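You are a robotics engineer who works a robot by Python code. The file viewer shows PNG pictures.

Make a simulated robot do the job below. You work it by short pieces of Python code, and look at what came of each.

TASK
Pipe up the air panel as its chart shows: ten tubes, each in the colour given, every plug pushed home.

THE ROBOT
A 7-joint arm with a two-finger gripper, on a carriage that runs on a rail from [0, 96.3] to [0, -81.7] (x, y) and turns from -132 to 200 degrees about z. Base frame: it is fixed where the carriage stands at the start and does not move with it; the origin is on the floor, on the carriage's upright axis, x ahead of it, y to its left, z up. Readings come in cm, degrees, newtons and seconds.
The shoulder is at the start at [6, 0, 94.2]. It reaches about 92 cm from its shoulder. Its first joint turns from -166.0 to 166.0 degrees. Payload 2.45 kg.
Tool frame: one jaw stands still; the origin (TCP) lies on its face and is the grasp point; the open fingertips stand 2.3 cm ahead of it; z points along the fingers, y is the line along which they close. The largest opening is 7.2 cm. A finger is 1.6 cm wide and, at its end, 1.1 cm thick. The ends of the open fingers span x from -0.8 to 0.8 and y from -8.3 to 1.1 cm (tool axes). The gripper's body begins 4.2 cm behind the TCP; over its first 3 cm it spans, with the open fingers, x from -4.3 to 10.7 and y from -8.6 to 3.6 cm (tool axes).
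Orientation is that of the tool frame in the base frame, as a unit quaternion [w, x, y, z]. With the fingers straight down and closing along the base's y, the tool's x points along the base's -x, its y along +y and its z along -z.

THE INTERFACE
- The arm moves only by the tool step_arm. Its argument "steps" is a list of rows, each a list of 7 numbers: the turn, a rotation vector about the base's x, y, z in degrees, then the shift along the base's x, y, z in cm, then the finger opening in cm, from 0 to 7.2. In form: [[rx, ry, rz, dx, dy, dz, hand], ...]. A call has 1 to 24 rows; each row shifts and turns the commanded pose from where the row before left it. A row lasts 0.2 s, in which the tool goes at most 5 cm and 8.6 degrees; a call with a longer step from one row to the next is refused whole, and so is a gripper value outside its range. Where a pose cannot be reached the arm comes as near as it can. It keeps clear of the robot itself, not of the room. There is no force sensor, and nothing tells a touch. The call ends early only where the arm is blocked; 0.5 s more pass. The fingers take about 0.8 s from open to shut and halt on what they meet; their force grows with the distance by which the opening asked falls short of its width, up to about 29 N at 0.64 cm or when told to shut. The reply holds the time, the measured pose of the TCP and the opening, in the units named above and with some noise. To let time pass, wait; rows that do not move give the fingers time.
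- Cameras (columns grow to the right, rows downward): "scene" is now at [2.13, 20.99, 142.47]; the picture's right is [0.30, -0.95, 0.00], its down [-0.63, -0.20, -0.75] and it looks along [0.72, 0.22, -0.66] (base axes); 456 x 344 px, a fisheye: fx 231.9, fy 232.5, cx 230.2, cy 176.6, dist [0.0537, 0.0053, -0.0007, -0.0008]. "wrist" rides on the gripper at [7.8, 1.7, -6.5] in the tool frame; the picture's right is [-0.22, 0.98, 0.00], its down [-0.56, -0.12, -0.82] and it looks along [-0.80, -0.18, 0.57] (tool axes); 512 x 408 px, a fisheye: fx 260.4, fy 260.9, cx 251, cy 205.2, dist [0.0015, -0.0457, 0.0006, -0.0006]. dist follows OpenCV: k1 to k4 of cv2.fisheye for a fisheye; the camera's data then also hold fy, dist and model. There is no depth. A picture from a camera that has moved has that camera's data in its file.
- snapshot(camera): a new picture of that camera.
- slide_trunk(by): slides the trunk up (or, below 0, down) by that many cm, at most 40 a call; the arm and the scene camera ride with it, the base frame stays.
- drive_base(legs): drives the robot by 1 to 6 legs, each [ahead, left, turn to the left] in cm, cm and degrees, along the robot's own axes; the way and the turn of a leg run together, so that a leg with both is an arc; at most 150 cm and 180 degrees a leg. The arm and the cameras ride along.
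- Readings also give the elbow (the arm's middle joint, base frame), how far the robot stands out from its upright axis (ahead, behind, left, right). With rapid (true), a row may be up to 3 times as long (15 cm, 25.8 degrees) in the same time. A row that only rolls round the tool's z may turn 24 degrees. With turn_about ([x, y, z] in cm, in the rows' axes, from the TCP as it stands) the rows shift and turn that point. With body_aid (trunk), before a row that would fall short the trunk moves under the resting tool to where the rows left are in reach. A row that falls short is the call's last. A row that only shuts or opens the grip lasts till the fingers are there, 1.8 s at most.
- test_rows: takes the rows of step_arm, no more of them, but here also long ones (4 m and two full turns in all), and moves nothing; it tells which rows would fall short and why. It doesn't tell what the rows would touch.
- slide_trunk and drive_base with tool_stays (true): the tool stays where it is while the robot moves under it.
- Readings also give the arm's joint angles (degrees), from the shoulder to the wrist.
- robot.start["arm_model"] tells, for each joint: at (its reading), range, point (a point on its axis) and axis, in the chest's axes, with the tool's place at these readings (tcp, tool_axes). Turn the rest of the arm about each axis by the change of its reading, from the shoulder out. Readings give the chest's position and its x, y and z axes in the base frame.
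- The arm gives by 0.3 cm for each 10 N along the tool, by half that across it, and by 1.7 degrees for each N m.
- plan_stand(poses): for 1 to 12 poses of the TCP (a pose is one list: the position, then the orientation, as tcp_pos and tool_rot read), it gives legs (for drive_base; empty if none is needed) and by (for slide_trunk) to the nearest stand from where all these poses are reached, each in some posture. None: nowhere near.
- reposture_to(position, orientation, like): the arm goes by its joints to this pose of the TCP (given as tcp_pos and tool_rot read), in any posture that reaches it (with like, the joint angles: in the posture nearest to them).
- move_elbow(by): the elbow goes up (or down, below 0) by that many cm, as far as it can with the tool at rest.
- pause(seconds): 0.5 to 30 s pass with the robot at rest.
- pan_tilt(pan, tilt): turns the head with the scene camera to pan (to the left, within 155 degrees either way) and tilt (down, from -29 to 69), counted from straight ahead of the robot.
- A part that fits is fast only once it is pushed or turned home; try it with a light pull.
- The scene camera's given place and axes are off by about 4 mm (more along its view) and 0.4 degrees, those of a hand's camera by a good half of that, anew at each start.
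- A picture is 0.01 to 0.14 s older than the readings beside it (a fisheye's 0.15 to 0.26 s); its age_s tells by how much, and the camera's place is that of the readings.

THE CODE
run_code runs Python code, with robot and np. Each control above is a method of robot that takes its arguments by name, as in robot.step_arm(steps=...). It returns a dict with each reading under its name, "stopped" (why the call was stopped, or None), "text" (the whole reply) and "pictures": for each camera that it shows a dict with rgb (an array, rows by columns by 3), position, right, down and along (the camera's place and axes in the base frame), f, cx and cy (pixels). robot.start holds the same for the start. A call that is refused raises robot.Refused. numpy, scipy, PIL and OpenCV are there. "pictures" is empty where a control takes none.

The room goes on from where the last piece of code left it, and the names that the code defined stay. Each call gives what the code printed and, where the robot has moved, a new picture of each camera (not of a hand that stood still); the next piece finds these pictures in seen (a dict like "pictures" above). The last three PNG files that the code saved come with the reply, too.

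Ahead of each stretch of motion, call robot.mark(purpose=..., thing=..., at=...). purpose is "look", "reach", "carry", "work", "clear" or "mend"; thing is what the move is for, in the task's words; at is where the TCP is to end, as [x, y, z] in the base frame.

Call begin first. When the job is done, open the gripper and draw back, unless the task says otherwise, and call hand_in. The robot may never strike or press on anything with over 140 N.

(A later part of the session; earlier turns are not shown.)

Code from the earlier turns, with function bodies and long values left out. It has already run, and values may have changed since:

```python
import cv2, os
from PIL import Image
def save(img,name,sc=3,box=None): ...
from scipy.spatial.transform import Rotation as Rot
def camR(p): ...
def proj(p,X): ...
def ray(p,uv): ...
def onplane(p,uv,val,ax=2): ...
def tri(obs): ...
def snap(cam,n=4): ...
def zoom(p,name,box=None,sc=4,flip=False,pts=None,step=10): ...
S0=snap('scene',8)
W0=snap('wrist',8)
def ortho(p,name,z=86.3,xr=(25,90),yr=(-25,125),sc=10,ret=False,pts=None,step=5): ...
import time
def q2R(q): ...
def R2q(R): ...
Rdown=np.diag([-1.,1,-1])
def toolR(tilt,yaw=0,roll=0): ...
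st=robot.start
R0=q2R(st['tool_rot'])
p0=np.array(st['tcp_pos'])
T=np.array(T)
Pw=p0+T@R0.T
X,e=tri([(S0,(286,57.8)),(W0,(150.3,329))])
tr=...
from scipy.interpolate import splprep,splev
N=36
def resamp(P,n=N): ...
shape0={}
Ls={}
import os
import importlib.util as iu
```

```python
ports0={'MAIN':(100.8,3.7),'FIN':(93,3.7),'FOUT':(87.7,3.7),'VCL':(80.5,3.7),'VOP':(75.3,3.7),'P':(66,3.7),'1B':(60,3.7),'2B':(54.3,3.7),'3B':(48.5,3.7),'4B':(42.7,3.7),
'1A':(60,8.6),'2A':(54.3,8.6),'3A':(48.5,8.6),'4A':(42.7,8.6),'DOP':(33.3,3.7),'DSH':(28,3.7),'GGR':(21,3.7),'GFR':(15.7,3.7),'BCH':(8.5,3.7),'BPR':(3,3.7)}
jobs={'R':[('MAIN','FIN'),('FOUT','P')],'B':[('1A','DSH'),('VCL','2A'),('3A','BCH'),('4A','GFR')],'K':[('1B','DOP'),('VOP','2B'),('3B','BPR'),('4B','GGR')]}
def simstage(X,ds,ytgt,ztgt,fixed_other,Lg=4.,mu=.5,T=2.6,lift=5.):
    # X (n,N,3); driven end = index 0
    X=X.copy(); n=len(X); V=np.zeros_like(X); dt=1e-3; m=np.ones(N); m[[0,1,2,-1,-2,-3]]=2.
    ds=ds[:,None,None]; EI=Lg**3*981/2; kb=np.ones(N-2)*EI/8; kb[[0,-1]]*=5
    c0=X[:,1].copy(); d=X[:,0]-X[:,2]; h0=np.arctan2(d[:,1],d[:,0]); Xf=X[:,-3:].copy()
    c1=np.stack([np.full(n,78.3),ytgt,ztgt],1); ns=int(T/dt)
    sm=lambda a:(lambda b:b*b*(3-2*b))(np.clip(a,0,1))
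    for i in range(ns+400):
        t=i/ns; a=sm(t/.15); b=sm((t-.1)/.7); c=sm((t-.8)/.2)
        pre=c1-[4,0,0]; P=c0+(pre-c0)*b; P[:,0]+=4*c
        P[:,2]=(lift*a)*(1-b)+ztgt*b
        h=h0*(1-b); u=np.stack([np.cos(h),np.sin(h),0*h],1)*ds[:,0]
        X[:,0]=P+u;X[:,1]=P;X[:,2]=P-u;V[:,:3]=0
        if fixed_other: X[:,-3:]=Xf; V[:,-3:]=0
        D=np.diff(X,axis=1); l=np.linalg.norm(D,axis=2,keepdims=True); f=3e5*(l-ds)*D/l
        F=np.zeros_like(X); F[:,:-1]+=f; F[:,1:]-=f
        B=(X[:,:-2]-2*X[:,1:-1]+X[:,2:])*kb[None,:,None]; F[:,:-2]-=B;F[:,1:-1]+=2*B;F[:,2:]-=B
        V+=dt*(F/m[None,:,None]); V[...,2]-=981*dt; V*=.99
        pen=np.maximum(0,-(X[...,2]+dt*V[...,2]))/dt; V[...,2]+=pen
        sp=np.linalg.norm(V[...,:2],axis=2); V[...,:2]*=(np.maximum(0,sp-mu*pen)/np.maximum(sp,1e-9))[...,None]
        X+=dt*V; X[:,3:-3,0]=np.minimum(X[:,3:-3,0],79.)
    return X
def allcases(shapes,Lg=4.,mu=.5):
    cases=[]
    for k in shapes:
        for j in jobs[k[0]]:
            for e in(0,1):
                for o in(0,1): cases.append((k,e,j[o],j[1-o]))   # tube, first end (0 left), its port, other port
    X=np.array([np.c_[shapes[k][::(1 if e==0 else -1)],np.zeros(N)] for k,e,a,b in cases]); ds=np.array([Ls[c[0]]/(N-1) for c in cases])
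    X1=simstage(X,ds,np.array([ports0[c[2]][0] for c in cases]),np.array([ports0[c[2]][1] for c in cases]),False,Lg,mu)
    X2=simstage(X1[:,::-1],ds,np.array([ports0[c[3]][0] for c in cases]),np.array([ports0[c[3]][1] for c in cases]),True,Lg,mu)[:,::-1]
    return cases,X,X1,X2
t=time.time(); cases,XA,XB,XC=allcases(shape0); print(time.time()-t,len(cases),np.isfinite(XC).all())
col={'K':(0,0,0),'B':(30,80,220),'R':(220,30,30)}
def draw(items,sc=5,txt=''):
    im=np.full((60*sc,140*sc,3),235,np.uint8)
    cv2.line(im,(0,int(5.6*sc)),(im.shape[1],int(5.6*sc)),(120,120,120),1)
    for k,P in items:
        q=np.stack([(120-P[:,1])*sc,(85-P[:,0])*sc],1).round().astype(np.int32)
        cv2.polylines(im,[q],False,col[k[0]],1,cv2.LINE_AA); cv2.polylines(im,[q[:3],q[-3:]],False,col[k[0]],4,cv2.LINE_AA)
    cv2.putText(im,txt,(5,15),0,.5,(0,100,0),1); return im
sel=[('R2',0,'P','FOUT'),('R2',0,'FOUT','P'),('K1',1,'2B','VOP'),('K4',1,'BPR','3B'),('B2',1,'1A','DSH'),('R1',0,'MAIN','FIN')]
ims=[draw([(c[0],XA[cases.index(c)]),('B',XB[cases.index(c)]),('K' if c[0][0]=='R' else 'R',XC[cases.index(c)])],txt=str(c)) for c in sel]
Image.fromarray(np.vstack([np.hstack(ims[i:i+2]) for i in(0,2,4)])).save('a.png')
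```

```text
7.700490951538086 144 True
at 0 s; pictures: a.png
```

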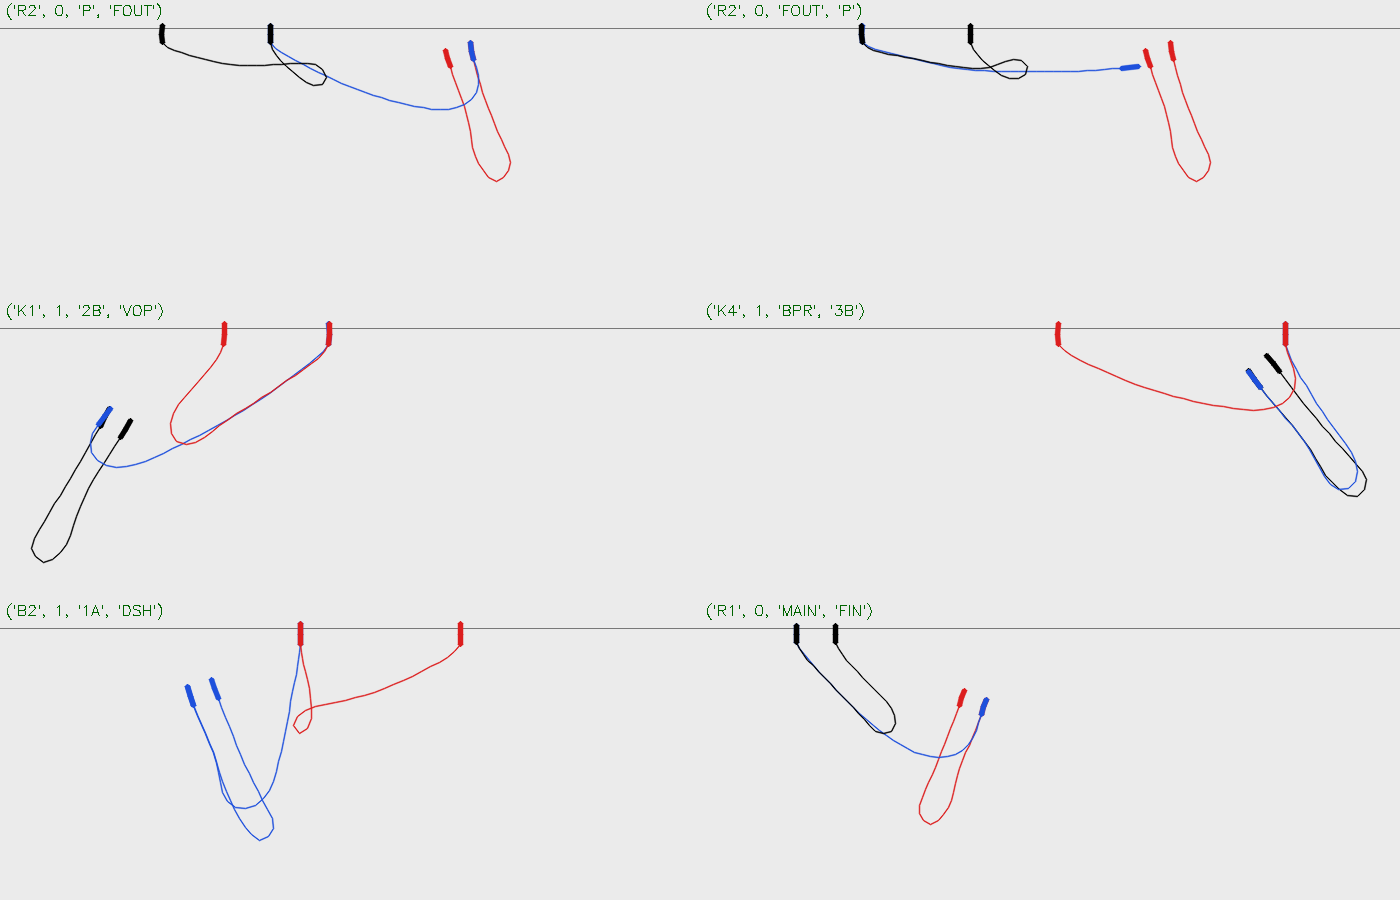

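```python
import random,math
def dense(P,f=4):
    t=np.linspace(0,N-1,(N-1)*f+1); return np.stack([np.interp(t,np.arange(N),P[:,i]) for i in range(3)],1)
def segx(A,B):
    a=A[:-1,None,:2];r=np.diff(A[:,:2],axis=0)[:,None];b=B[None,:-1,:2];s=np.diff(B[:,:2],axis=0)[None]
    cr=lambda u,v:u[...,0]*v[...,1]-u[...,1]*v[...,0]
    den=cr(r,s)+1e-12;t=cr(b-a,s)/den;u=cr(b-a,r)/den
    return np.argwhere((t>0)&(t<1)&(u>0)&(u<1))
from functools import lru_cache
def setup_cost():
    global pairc,selfc
    @lru_cache(None)
    def pairc(ci,stage,cj,sj):
        P=(XA[ci] if stage==0 else XB[ci][::-1]); Q=(XA,XB,XC)[sj][cj]
        if sj==0 and stage==0: return 0.
        u=P[0,:2]-P[2,:2];u/=np.linalg.norm(u);v=np.array([-u[1],u[0]]);g=P[1,:2]
        D=dense(Q)[:,:2]-g;a=D@u;b=D@v
        d=np.hypot(np.maximum(0,np.abs(a+.3)-1.3),np.maximum(0,np.maximum(b-1.8,-2.8-b))).min()
        c=10*np.exp(-d/1.5)
        if sj>0:
            for i,j in segx(P,Q): c+=.4+2*np.exp(-i/4)
            for E in ([Q[:3]] if sj==1 else [Q[:3],Q[-3:]]):
                D=E[:,:2]-g;a=D@u;b=D@v
                d=np.hypot(np.maximum(0,np.maximum(a-3,-3-a)),np.maximum(0,np.maximum(b-2.7,-3.9-b))).min()
                c+=30*np.exp(-d/.7)
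        return c
    @lru_cache(None)
    def selfc(ci):
        mv=np.linalg.norm(XB[ci][-2]-XA[ci][-2]); u=XB[ci][-1]-XB[ci][-3]; h=abs(math.degrees(math.atan2(u[1],u[0])))
        sx=len([1 for i,j in segx(XC[ci],XC[ci]) if i<j-1])
        P=XB[ci][::-1]; d=np.linalg.norm(dense(P)[24:,:2]-P[1,:2],axis=1).min()
        tr_=abs(XA[ci][1,1]-XB[ci][1,1])+abs(XB[ci][-2,1]-XC[ci][-2,1])
        return min(mv,10)*1.+max(0,h-45)*.2+1.5*sx+40*np.exp(-max(0,d-2.5)/.7)*(d<5)+.03*tr_
setup_cost()
cidx={c:i for i,c in enumerate(cases)}
def cost(asg,order,verbose=False,done={}):
    stg={k:done.get(k,0) for k in asg}; occ=set(); tot=0; ly=None; last=None
    for k in asg:
        c=cases[asg[k]]; occ|=set(c[2:2+stg[k]])
    for k in order:
        ci=asg[k]; s=stg[k]; c=0
        for j in asg:
            if j!=k: c+=pairc(ci,s,asg[j],stg[j])
        port=cases[ci][2+s]
        if port in('1A','2A','3A','4A') and port[0]+'B' not in occ: c+=200
        if port in('P','1B','2B','3B','4B'):
            nx={'P':'1A','1B':'2A','2B':'3A','3B':'4A','4B':None}[port]
            if nx in occ: c+=3
            pv={'P':None,'1B':None,'2B':'1A','3B':'2A','4B':'3A'}[port]
            if pv in occ: c+=1
        if s==0: c+=selfc(ci)
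        y=(XA[ci][1,1] if s==0 else XB[ci][-2,1])
        if ly is not None: c+=.03*abs(y-ly)
        ly=ports0[port][0]
        if s==1 and last!=k: c+=2.
        last=k; occ.add(port); stg[k]+=1; tot+=c
        if verbose: print(k,'LR'[cases[ci][1] if s==0 else 1-cases[ci][1]],'->',port,round(c,1))
    return tot
def anneal(seed,it=25000):
    rnd=random.Random(seed); tubes=list(shape0); jb={}
    for c in 'RBK':
        ts=[t for t in tubes if t[0]==c]; js=jobs[c][:]; rnd.shuffle(js); jb.update(zip(ts,js))
    var={t:(rnd.randrange(2),rnd.randrange(2)) for t in tubes}
    o=tubes[:]; rnd.shuffle(o); order=[t for t in o for _ in(0,1)]
    mk=lambda jb,var:{t:cidx[(t,var[t][0],jb[t][var[t][1]],jb[t][1-var[t][1]])] for t in tubes}
    cur=cost(mk(jb,var),order); best=(cur,mk(jb,var),order[:])
    for i in range(it):
        Tm=15*(0.3/15)**(i/it); j2=dict(jb);v2=dict(var);o2=order[:]; r=rnd.random()
        if r<.15:
            c=rnd.choice('RBBKK'); a,b=rnd.sample([t for t in tubes if t[0]==c],2); j2[a],j2[b]=j2[b],j2[a]
            for t in(a,b): v2[t]=(rnd.randrange(2),rnd.randrange(2))
        elif r<.4: v2[rnd.choice(tubes)]=(rnd.randrange(2),rnd.randrange(2))
        elif r<.7: x=o2.pop(rnd.randrange(20)); o2.insert(rnd.randrange(20),x)
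        else:
            t=rnd.choice(tubes); o2=[x for x in o2 if x!=t]; p=rnd.randrange(19); o2[p:p]=[t,t]
            if rnd.random()<.3: v2[t]=(rnd.randrange(2),rnd.randrange(2))
        c=cost(mk(j2,v2),o2)
        if c<cur or rnd.random()<math.exp((cur-c)/Tm):
            jb,var,order,cur=j2,v2,o2,c
            if c<best[0]: best=(c,mk(jb,var),order[:])
    return best
t=time.time(); res=[]
for sd in range(6):
    res.append(anneal(sd)); 
    if time.time()-t>45: break
res.sort(key=lambda r:r[0]); print([round(r[0],1) for r in res],time.time()-t)
for r in res[:2]: cost(r[1],r[2],True); print()
```

```text
[np.float64(96.0), np.float64(96.0), np.float64(96.4), np.float64(136.1), np.float64(151.1)] 45.79509997367859
K2 L -> 2B 2.3
R1 L -> FIN 3.8
R1 R -> MAIN 1.2
B1 R -> 2A 3.7
B1 L -> VCL 4.0
K2 R -> VOP 5.8
R2 R -> P 6.0
R2 L -> FOUT 2.7
K3 L -> 1B 5.1
K3 R -> DOP 2.5
B3 R -> DSH 2.3
B3 L -> 1A 4.9
K1 R -> 4B 6.9
B4 R -> GFR 3.4
B4 L -> 4A 0.4
K1 L -> GGR 6.9
K4 R -> BPR 1.8
K4 L -> 3B 5.8
B2 L -> 3A 19.2
B2 R -> BCH 7.4

K2 L -> 2B 2.3
R1 L -> FIN 3.8
R1 R -> MAIN 1.2
B1 R -> 2A 3.7
B1 L -> VCL 4.0
K2 R -> VOP 5.8
R2 R -> P 6.0
R2 L -> FOUT 2.7
K3 L -> 1B 5.1
K3 R -> DOP 2.5
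B3 R -> DSH 2.3
B3 L -> 1A 4.9
K1 R -> 4B 6.9
B4 R -> GFR 3.4
B4 L -> 4A 0.4
K1 L -> GGR 6.9
K4 R -> BPR 1.8
K4 L -> 3B 5.8
B2 L -> 3A 19.2
B2 R -> BCH 7.4
at 0 s; pictures: none, as the robot has not moved
```

```python
def anneal2(seed,fixj=None,first=None,it=15000,extra=lambda asg,o:0,done={},fixc={}):
    rnd=random.Random(seed); tubes=list(shape0); jb={}
    fixj=dict(fixj or {})
    for t,c in fixc.items(): fixj[t]=[j for j in jobs[t[0]] if c[2] in j][0]
    for c in 'RBK':
        ts=[t for t in tubes if t[0]==c and t not in fixj]; js=[j for j in jobs[c] if j not in fixj.values()]; rnd.shuffle(js); jb.update(zip(ts,js))
    jb.update(fixj)
    var={t:(rnd.randrange(2),rnd.randrange(2)) for t in tubes}
    o=tubes[:]; rnd.shuffle(o); order=[t for t in o for _ in range(2-done.get(t,0))]; n=len(order)
    mk=lambda jb,var:{t:cidx[fixc[t] if t in fixc else (t,var[t][0],jb[t][var[t][1]],jb[t][1-var[t][1]])] for t in tubes}
    def f(a,o): return cost(a,o,done=done)+extra(a,o)+(50 if first and o[0] not in first else 0)
    cur=f(mk(jb,var),order); best=(cur,mk(jb,var),order[:])
    for i in range(it):
        Tm=12*(0.3/12)**(i/it); j2=dict(jb);v2=dict(var);o2=order[:]; r=rnd.random()
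        if r<.12:
            c=rnd.choice('RBBKK'); L=[t for t in tubes if t[0]==c and t not in fixj]
            if len(L)<2: continue
            a,b=rnd.sample(L,2); j2[a],j2[b]=j2[b],j2[a]
            for t in(a,b): v2[t]=(rnd.randrange(2),rnd.randrange(2))
        elif r<.35: v2[rnd.choice(tubes)]=(rnd.randrange(2),rnd.randrange(2))
        elif r<.65: x=o2.pop(rnd.randrange(n)); o2.insert(rnd.randrange(n),x)
        elif r<.75:
            a=rnd.randrange(n);l=rnd.randrange(2,7);blk=o2[a:a+l];del o2[a:a+l];p=rnd.randrange(len(o2)+1);o2[p:p]=blk
        else:
            t=rnd.choice(o2); k=o2.count(t); o2=[x for x in o2 if x!=t]; p=rnd.randrange(len(o2)+1); o2[p:p]=[t]*k
            if rnd.random()<.3: v2[t]=(rnd.randrange(2),rnd.randrange(2))
        c=f(mk(j2,v2),o2)
        if c<cur or rnd.random()<math.exp((cur-c)/Tm):
            jb,var,order,cur=j2,v2,o2,c
            if c<best[0]: best=(c,mk(jb,var),order[:])
    return best
def film(asg,order,name,done={}):
    stg={k:done.get(k,0) for k in asg}; ims=[]
    for k in order:
        c=cases[asg[k]]; s=stg[k]
        im=draw([(j,(XA,XB,XC)[stg[j]][asg[j]]) for j in asg],sc=3,txt='%s %s>%s'%(k,'LR'[c[1] if s==0 else 1-c[1]],c[2+s]))
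        g=XA[asg[k]][1] if s==0 else XB[asg[k]][-2]
        cv2.circle(im,(int((120-g[1])*3),int((85-g[0])*3)),7,(0,180,0),1); ims.append(im); stg[k]+=1
    while len(ims)%4: ims.append(ims[-1]*0)
    Image.fromarray(np.vstack([np.hstack(ims[i:i+4]) for i in range(0,len(ims),4)])).save(name)
nat={'K1':('VOP','2B'),'K2':('1B','DOP'),'R1':('MAIN','FIN'),'R2':('FOUT','P'),'B1':('VCL','2A'),'B2':('1A','DSH')}
t=time.time(); res2=[]
for sd in range(8):
    res2.append(anneal2(sd,nat))
    if time.time()-t>40: break
res2.sort(key=lambda r:r[0]); print([round(float(r[0]),1) for r in res2])
cost(res2[0][1],res2[0][2],True)
film(res[0][1],res[0][2],'a.png'); film(res2[0][1],res2[0][2],'b.png')
```

```text
[138.2, 138.2, 138.2, 138.4, 138.4, 138.5, 150.3, 150.4]
K4 R -> BPR 1.3
B3 R -> BCH 2.4
K3 L -> 4B 2.7
K2 R -> DOP 1.6
K2 L -> 1B 2.1
R1 L -> FIN 3.8
R1 R -> MAIN 2.4
K1 R -> 2B 2.4
R2 R -> P 6.7
B2 L -> 1A 12.5
B1 R -> 2A 4.9
B1 L -> VCL 5.7
R2 L -> FOUT 26.3
B4 R -> 4A 7.9
B4 L -> GFR 2.8
K3 R -> GGR 17.2
K4 L -> 3B 10.0
B3 L -> 3A 9.0
B2 R -> DSH 9.6
K1 L -> VOP 7.0
at 0 s; pictures: a.png, b.png
```

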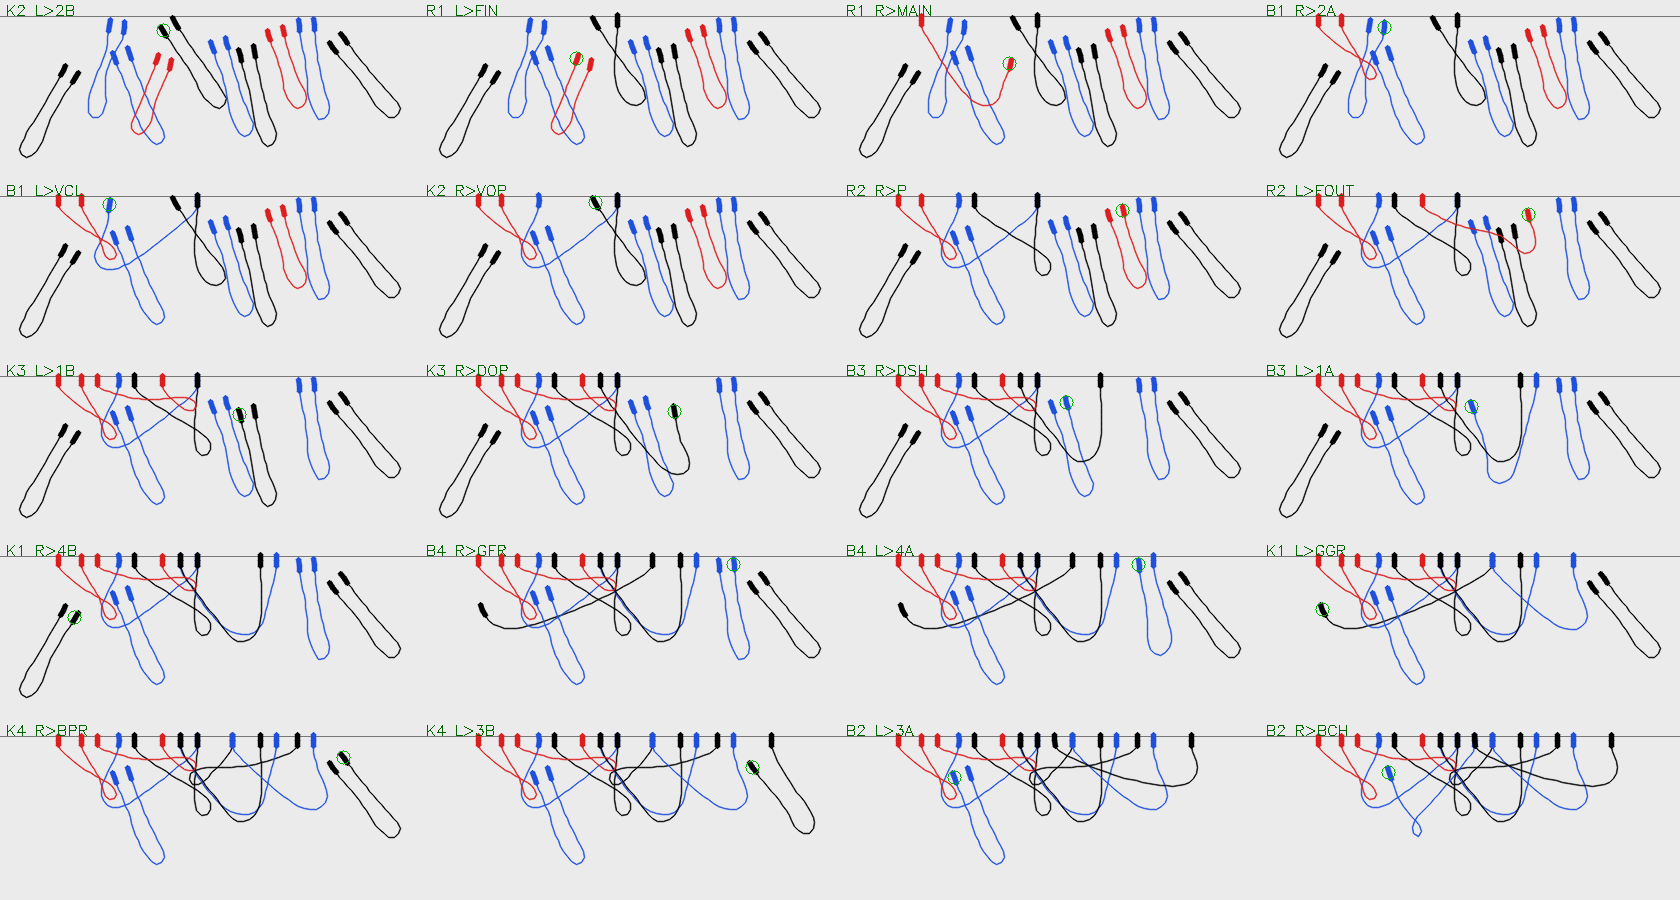

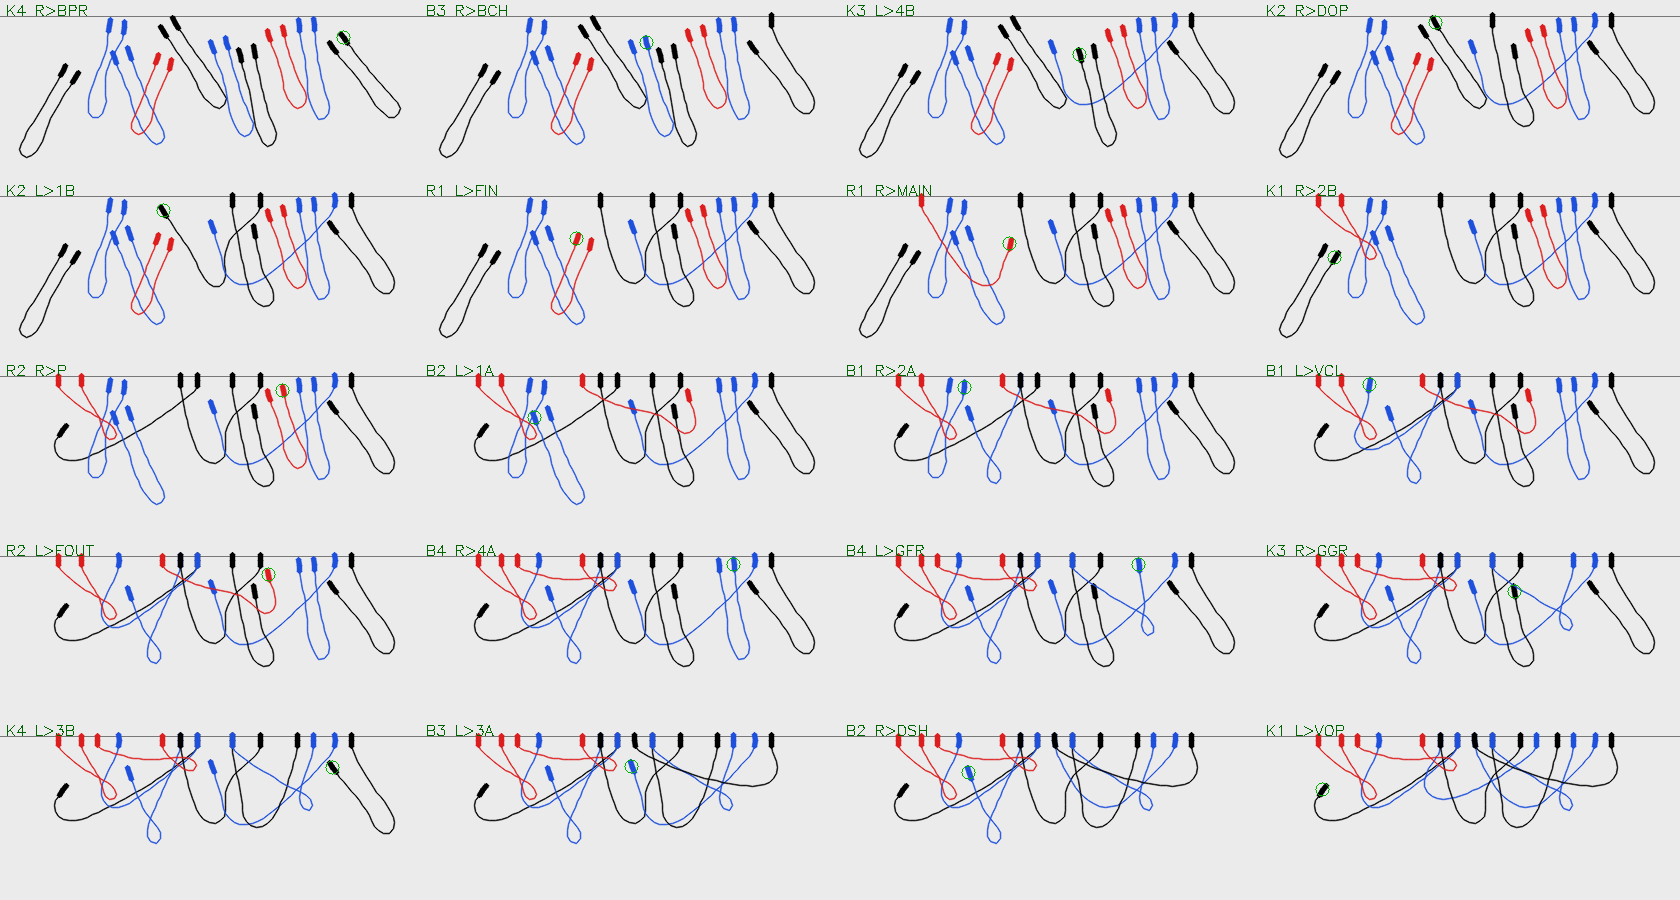

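```python
from scipy.spatial.transform import Slerp
from scipy.interpolate import PchipInterpolator
class St: pass
C=St(); C.p=p0.copy(); C.R=Rdown.copy(); C.w=7.2; C.last=robot.start; C.log=[]
C.R=q2R(robot.start['tool_rot'])
def plan(wps,v=3.5,vr=6.5,G=np.zeros(3),acc=1.3,p=None,R=None,w=None):
    """wps: list of (point, R, opening[, speed]); point = place of tool point G. Smooth path through them."""
    p=C.p if p is None else p; R=C.R if R is None else R; w=C.w if w is None else w
    P=np.array([p+R@G]+[np.array(q[0],float) for q in wps]); Rs=Rot.from_matrix([R]+[q[1] for q in wps]); W=np.array([w]+[q[2] for q in wps])
    sp=[q[3] if len(q)>3 else v for q in wps]
    dl=np.linalg.norm(np.diff(P,axis=0),axis=1); da=np.degrees((Rs[1:]*Rs[:-1].inv()).magnitude())
    s=np.r_[0,np.cumsum(np.maximum(np.maximum(dl,da*.35),1e-3))]
    rv=(Rs*Rs[0].inv()).as_rotvec()
    fP=PchipInterpolator(s,P); fR=PchipInterpolator(s,rv)
    u=np.linspace(0,s[-1],801); Q=fP(u); RR=Rot.from_rotvec(fR(u))*Rs[0]; Tc=Q-RR.apply(G)
    d=np.maximum(np.linalg.norm(np.diff(Q,axis=0),axis=1),np.linalg.norm(np.diff(Tc,axis=0),axis=1)); a=np.degrees((RR[1:]*RR[:-1].inv()).magnitude())
    du=u[1]; vm=np.array(sp)[np.clip(np.searchsorted(s,u[1:]-du/2)-1,0,len(sp)-1)]
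    vu=np.minimum(vm*du/np.maximum(d,1e-9),vr*du/np.maximum(a,1e-9)); vu=np.minimum(vu,4.8)
    vv=np.r_[0,np.minimum(vu[:-1],vu[1:]),0]
    for i in range(1,len(vv)): vv[i]=min(vv[i],np.sqrt(vv[i-1]**2+2*acc*du))
    for i in range(len(vv)-2,-1,-1): vv[i]=min(vv[i],np.sqrt(vv[i+1]**2+2*acc*du))
    t=np.r_[0,np.cumsum(2*du/(vv[1:]+vv[:-1]))]; n=max(1,int(np.ceil(t[-1])))
    uu=np.interp(np.linspace(0,t[-1],n+1),t,u); RR=Rot.from_rotvec(fR(uu))*Rs[0]; Tc=fP(uu)-RR.apply(G); ww=np.interp(uu,s,W)
    return [[*np.degrees((RR[i+1]*RR[i].inv()).as_rotvec()).tolist(),*(Tc[i+1]-Tc[i]).tolist(),float(np.clip(ww[i+1],0,7.2))] for i in range(n)]
def meas(r=None):
    r=r or C.last; return np.array(r['tcp_pos']),q2R(r['tool_rot'])
def run(rows,quiet=False,**kw):
    for i in range(0,len(rows),24):
        ch=rows[i:i+24]; r=robot.step_arm(steps=ch,**kw); C.last=r
        for x in ch: C.R=Rot.from_rotvec(np.radians(x[:3])).as_matrix()@C.R; C.p=C.p+x[3:6]; C.w=x[6]
        p,R=meas()
        if r['stopped'] or not quiet: print('t',r['time'],'rows',len(ch),'tcp',p,'err',p-C.p,np.degrees(Rot.from_matrix(R@C.R.T).as_rotvec()),'w',r['width'],'stopped',r['stopped'])
        if r['stopped']:
            print(r['text']); C.p,C.R=p,R; raise RuntimeError('stopped')
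    return r
def test(rows):
    return robot.test_rows(steps=rows[:24])['text']
TILT=24
G0=np.array([0,-.65,1.6])
rows=plan([([52,6,112],toolR(14,22),4.),([68.5,3,93.5],toolR(TILT,38),2.8)],G=G0,v=4.2)
print(len(rows),test(rows))
```

```text
17 every row is in reach
at 0 s; pictures: scene, wrist
```

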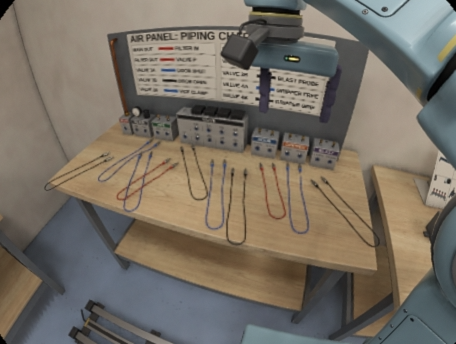

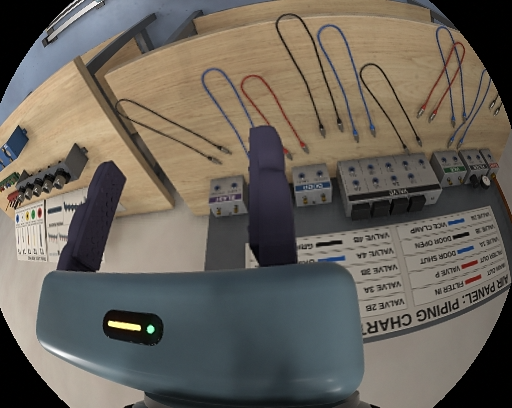

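```python
views=[]
def look(n=3,cam='wrist'):
    p=snap(cam,n); p['tcp']=meas()[0]; p['Rt']=meas()[1]; p['cp']=C.p.copy(); p['cR']=C.R.copy(); p['w']=C.last['width']; p['base']=C.last['robot x, y, heading']
    if cam=='wrist': p['id']=len(views); views.append(p)
    return p
W0.update(tcp=p0,Rt=R0,cp=p0,cR=R0,w=7.2,id=0,base=[0,0,0]); views.append(W0)
robot.mark(purpose='reach',thing='black tube, right plug (for BLAST PROBE)',at=[71.5,5.5,88.5])
run(plan([([58,7,104],toolR(17,18),3.6)],G=G0,v=4.2))
W1=look(); S1=look(8,'scene')
print(C.last['text'])
zoom(S1,'a.png',(120,20,350,180),6)
zoom(W1,'b.png',None,3,flip=True,step=20)
```

```text
t 3.2 rows 13 tcp [ 57.57   7.54 105.48] err [ 0.22  0.07 -0.05] [-0.26  0.19 -0.11] w 3.55 stopped None
time: 3.2
tcp_pos: [57.57, 7.54, 105.48]
tool_rot: [0.144, -0.154, 0.977, 0.021]
width: 3.55
joint angles: [-22.2, 17.9, -19.4, 95.5, -4.0, 60.4, -35.9]
elbow: [21.11, 4.82, 131.76]
joints allow a turn about the tool's z of: [310.0, -150.0]
trunk travel left (down, up): [-42.5, 16.5]
robot x, y, heading: [-0.03, -0.01, -0.1]
stands out: [60.9, 22.8, 117.3, 102.7]
chest position: [-0.08, -0.07, 94.25]
chest axes: [[1.0, 0.0, 0.0], [0.0, 1.0, 0.0], [0.0, 0.0, 1.0]]
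head pan, tilt: [17.3, 41.2]
at 3 s; pictures: scene, wrist, a.png, b.png
```

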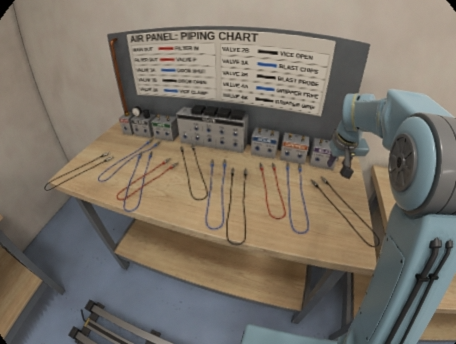

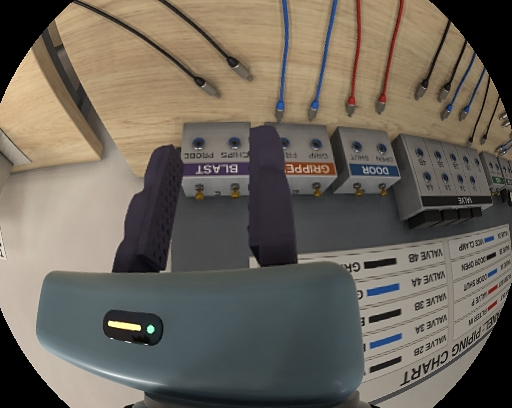

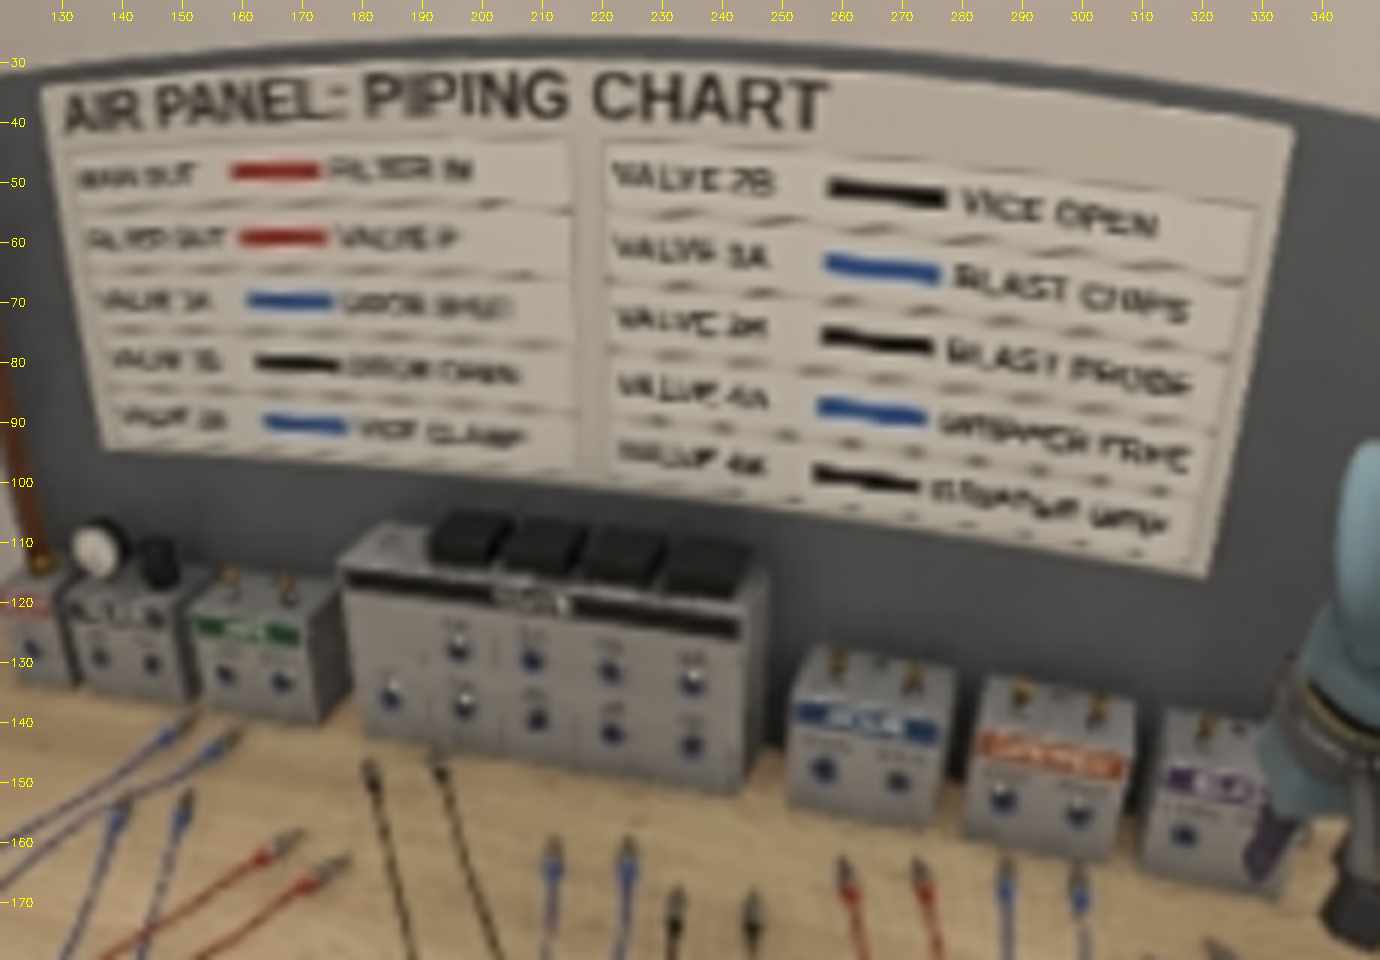

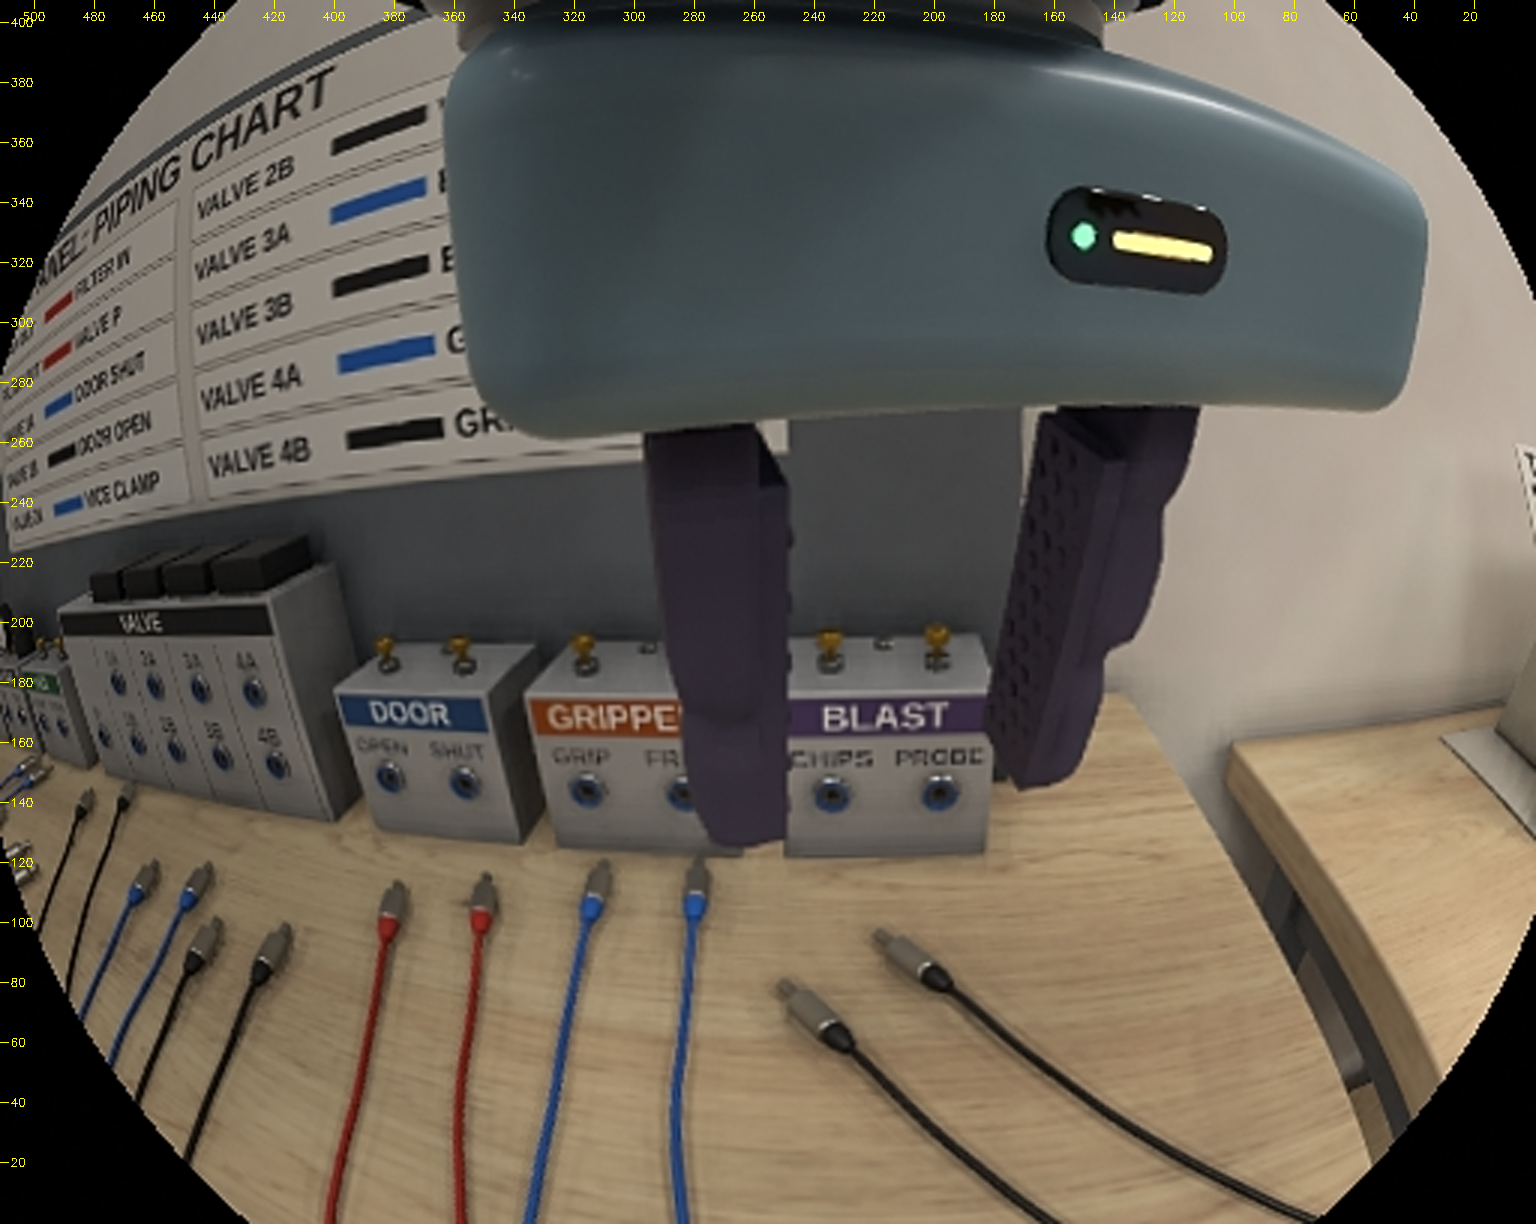

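```python
rs=[robot.snapshot(camera='wrist') for i in range(5)]
print(rs[0].keys())
for r in rs: q=r['pictures']['wrist']; print(np.round(q['position'],3).tolist(),q['along'].tolist(),q['age_s'])
for v in views:
    print(v['Rt'].T@(v['position']-v['tcp']),np.round(camR(v)@v['Rt'],4).tolist())
W1=look(6)
zoom(W1,'a.png',(175,45,290,160),11,flip=True)
zoom(W1,'b.png',(290,80,500,200),7,flip=True)
```

```text
dict_keys(['stopped', 'text', 'taken', 'pictures'])
[48.33, 6.43, 109.5] [0.9409, 0.1165, -0.3182] 0.222
[48.33, 6.43, 109.5] [0.9409, 0.1165, -0.3182] 0.222
[48.33, 6.43, 109.5] [0.9409, 0.1165, -0.3182] 0.222
[48.33, 6.43, 109.5] [0.9409, 0.1165, -0.3182] 0.222
[48.33, 6.43, 109.5] [0.9409, 0.1165, -0.3182] 0.222
[ 7.64  1.72 -6.39] [[-0.2166, 0.9763, 0.0001], [-0.5596, -0.124, -0.8195], [-0.8, -0.1776, 0.5731]]
[ 7.59  1.77 -6.49] [[-0.2182, 0.9759, -0.0031], [-0.5591, -0.1276, -0.8192], [-0.7999, -0.177, 0.5734]]
at 3 s; pictures: a.png, b.png
```

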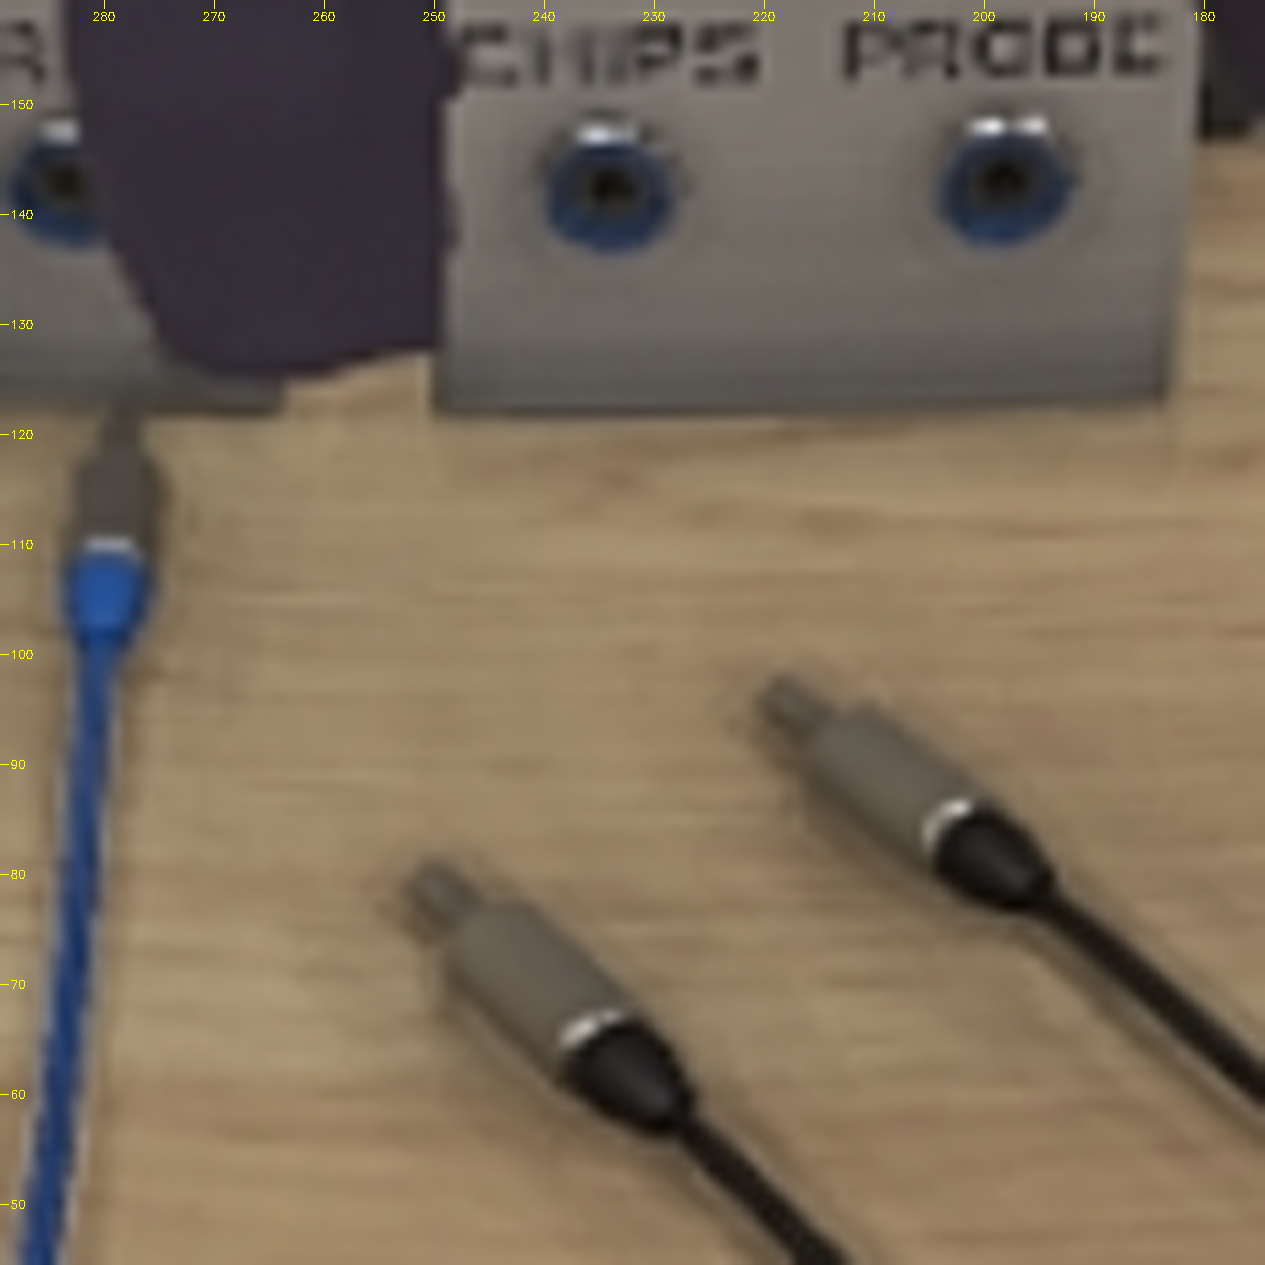

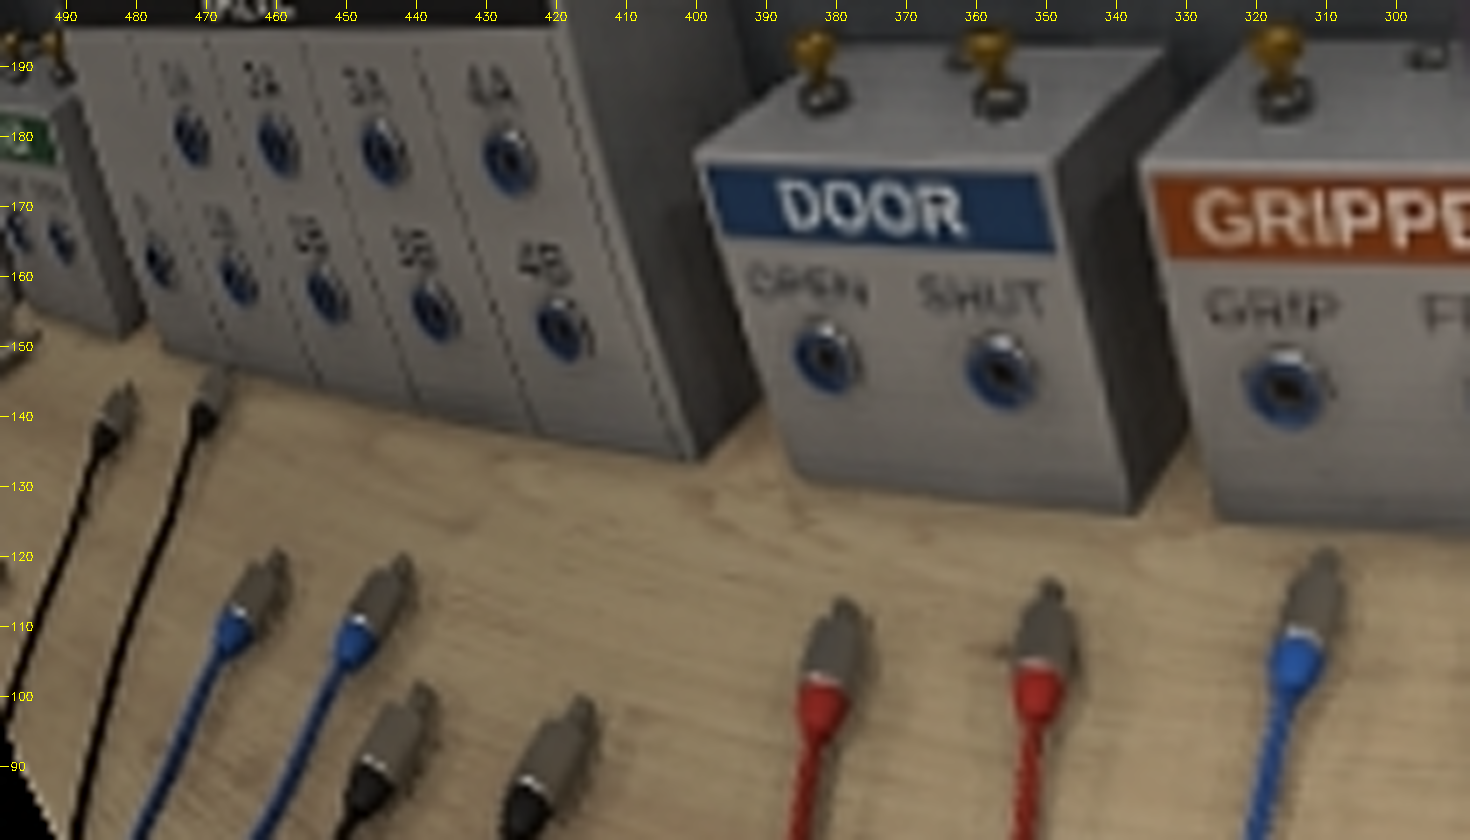

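```python
a,b=rs[0]['pictures']['wrist']['rgb'],rs[1]['pictures']['wrist']['rgb']; print('diff',np.abs(a.astype(int)-b).mean(), rs[0]['taken'])
for v in views: print(v['cR'].T@(v['position']-v['cp']),np.round(camR(v)@v['cR'],4).tolist())
obs={'BPR':((216.6,187.8),(198.3,142.4)),'BCH':((233.7,185),(234.1,141.7)),'DSH':((301.2,175.6),(356.5,146)),'DOP':((319.3,173.2),(381.6,148.2)),
'4A':((355.2,182.6),(427,176.4)),'4B':((351.3,169.2),(419.6,152.4)),'3A':((374.8,180),(445,177.6)),'3B':((370,166.8),(437.8,154.6)),'2A':((393.4,177.7),(460.2,178.6)),'2B':((387.8,165),(453,157)),'1A':((410.3,175.7),(472.5,179.7)),'1B':((404.6,163),(465.7,159.4)),'P':((420.8,161.4),(477.2,161.8)),
'K4Rband':((211.3,159.3),(201.6,83.7)),'K4Lband':((220.5,148.8),(234.6,64.3)),'K4Rtip':((220.6,163),(218.5,96)),'K4Ltip':((230.3,153),(250.5,79.2)),'R2Lband':((303,146.3),(381.7,101)),'B3L':((372.3,129.3),(465.3,110.6)),'B3R':((354.8,134.5),(448,109.2)),
'cornerBL':((242.6,174.6),(250,121.7)),'cornerBR':((210.3,179.2),(183.3,123)),'cornerDL':((324.8,163),(385,131)),'cornerDR':((291.5,168),(337.5,125.8)),'cornerVR':((337,161),(399.7,133.5))}
for k,(a,b) in obs.items():
    X,e=tri([(W0,a),(W1,b)]); print(k,X,e)
```

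```text
diff 2.057995366115196 
[ 7.64  1.72 -6.39] [[-0.2166, 0.9763, 0.0001], [-0.5596, -0.124, -0.8195], [-0.8, -0.1776, 0.5731]]
[ 7.36  1.8  -6.4 ] [[-0.2191, 0.9757, 0.0015], [-0.5627, -0.1251, -0.8172], [-0.7971, -0.1799, 0.5764]]
[ 7.36  1.8  -6.4 ] [[-0.2191, 0.9757, 0.0015], [-0.5627, -0.1251, -0.8172], [-0.7971, -0.1799, 0.5764]]
BPR [80.52  3.3  88.89] [0.28, 0.58]
BCH [80.65  8.55 88.75] [0.1, 0.21]
DSH [80.56 28.42 88.9 ] [0.07, 0.13]
DOP [80.57 33.67 88.9 ] [0.01, 0.02]
4A [80.34 43.01 94.06] [0.03, 0.05]
4B [80.38 43.13 89.06] [0.06, 0.09]
3A [80.35 48.88 94.04] [0.08, 0.11]
3B [80.34 48.93 89.01] [0.08, 0.11]
2A [80.28 54.73 94.07] [0.02, 0.03]
2B [80.36 54.72 89.03] [0.2, 0.25]
1A [80.18 60.37 94.14] [0.02, 0.02]
1B [80.35 60.54 89.02] [0.05, 0.06]
P [80.17 66.44 89.18] [0.09, 0.11]
K4Rband [72.14  4.14 85.25] [0.2, 0.43]
K4Lband [68.42  8.1  85.78] [0.26, 0.58]
K4Rtip [74.15  6.31 85.49] [0.21, 0.45]
K4Ltip [70.81 10.18 85.67] [0.14, 0.3]
R2Lband [72.35 29.95 85.67] [0.2, 0.34]
B3L [68.86 49.31 85.69] [0.69, 0.92]
B3R [70.07 44.29 85.83] [0.51, 0.73]
cornerBL [80.85 11.13 84.94] [0.24, 0.45]
cornerBR [80.45  0.89 85.18] [0.01, 0.02]
cornerDL [80.82 36.01 84.96] [0.23, 0.35]
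cornerDR [81.01 25.98 84.91] [0.5, 0.85]
cornerVR [80.78 39.75 84.94] [0.14, 0.21]
at 3 s; pictures: none, as the robot has not moved
```

```python
ZT=85.0; RP=.57
def Gof(t,r=RP,h=.5):
    t=np.radians(t); f=np.array([-np.cos(t),0,np.sin(t)]); up=np.array([-np.sin(t),0,-np.cos(t)])
    return np.array([.8,-r,2.3])+.45*f+h*up
G=Gof(TILT); print(G)
B=onplane(W1,[(201.3,83.3),(218.5,96)],ZT+RP); u=B[1]-B[0]; print(B,np.linalg.norm(u)); u/=np.linalg.norm(u); hd=np.degrees(np.arctan2(u[1],u[0])); print(hd)
g=B[0]+.85*u
pre=g+[0,0,3.2]-1.0*u
rows=plan([(pre,toolR(TILT,hd),2.5)],G=G,v=3.5); print(test(rows))
run(rows); W2=look()
zoom(W2,'a.png',None,2,flip=True,step=20)
zoom(W2,'b.png',(190,30,290,130),8,flip=True,pts=proj(W2,B))
```

```text
[ 0.19 -0.57  2.03]
[[71.67  4.15 85.57]
 [74.15  6.29 85.57]] 3.281666158596331
40.89143285132902
every row is in reach
t 5.5 rows 9 tcp [70.98  4.07 90.49] err [ 0.29  0.02 -0.21] [-0.06  0.18  0.18] w 2.48 stopped None
at 6 s; pictures: scene, wrist, a.png, b.png
```

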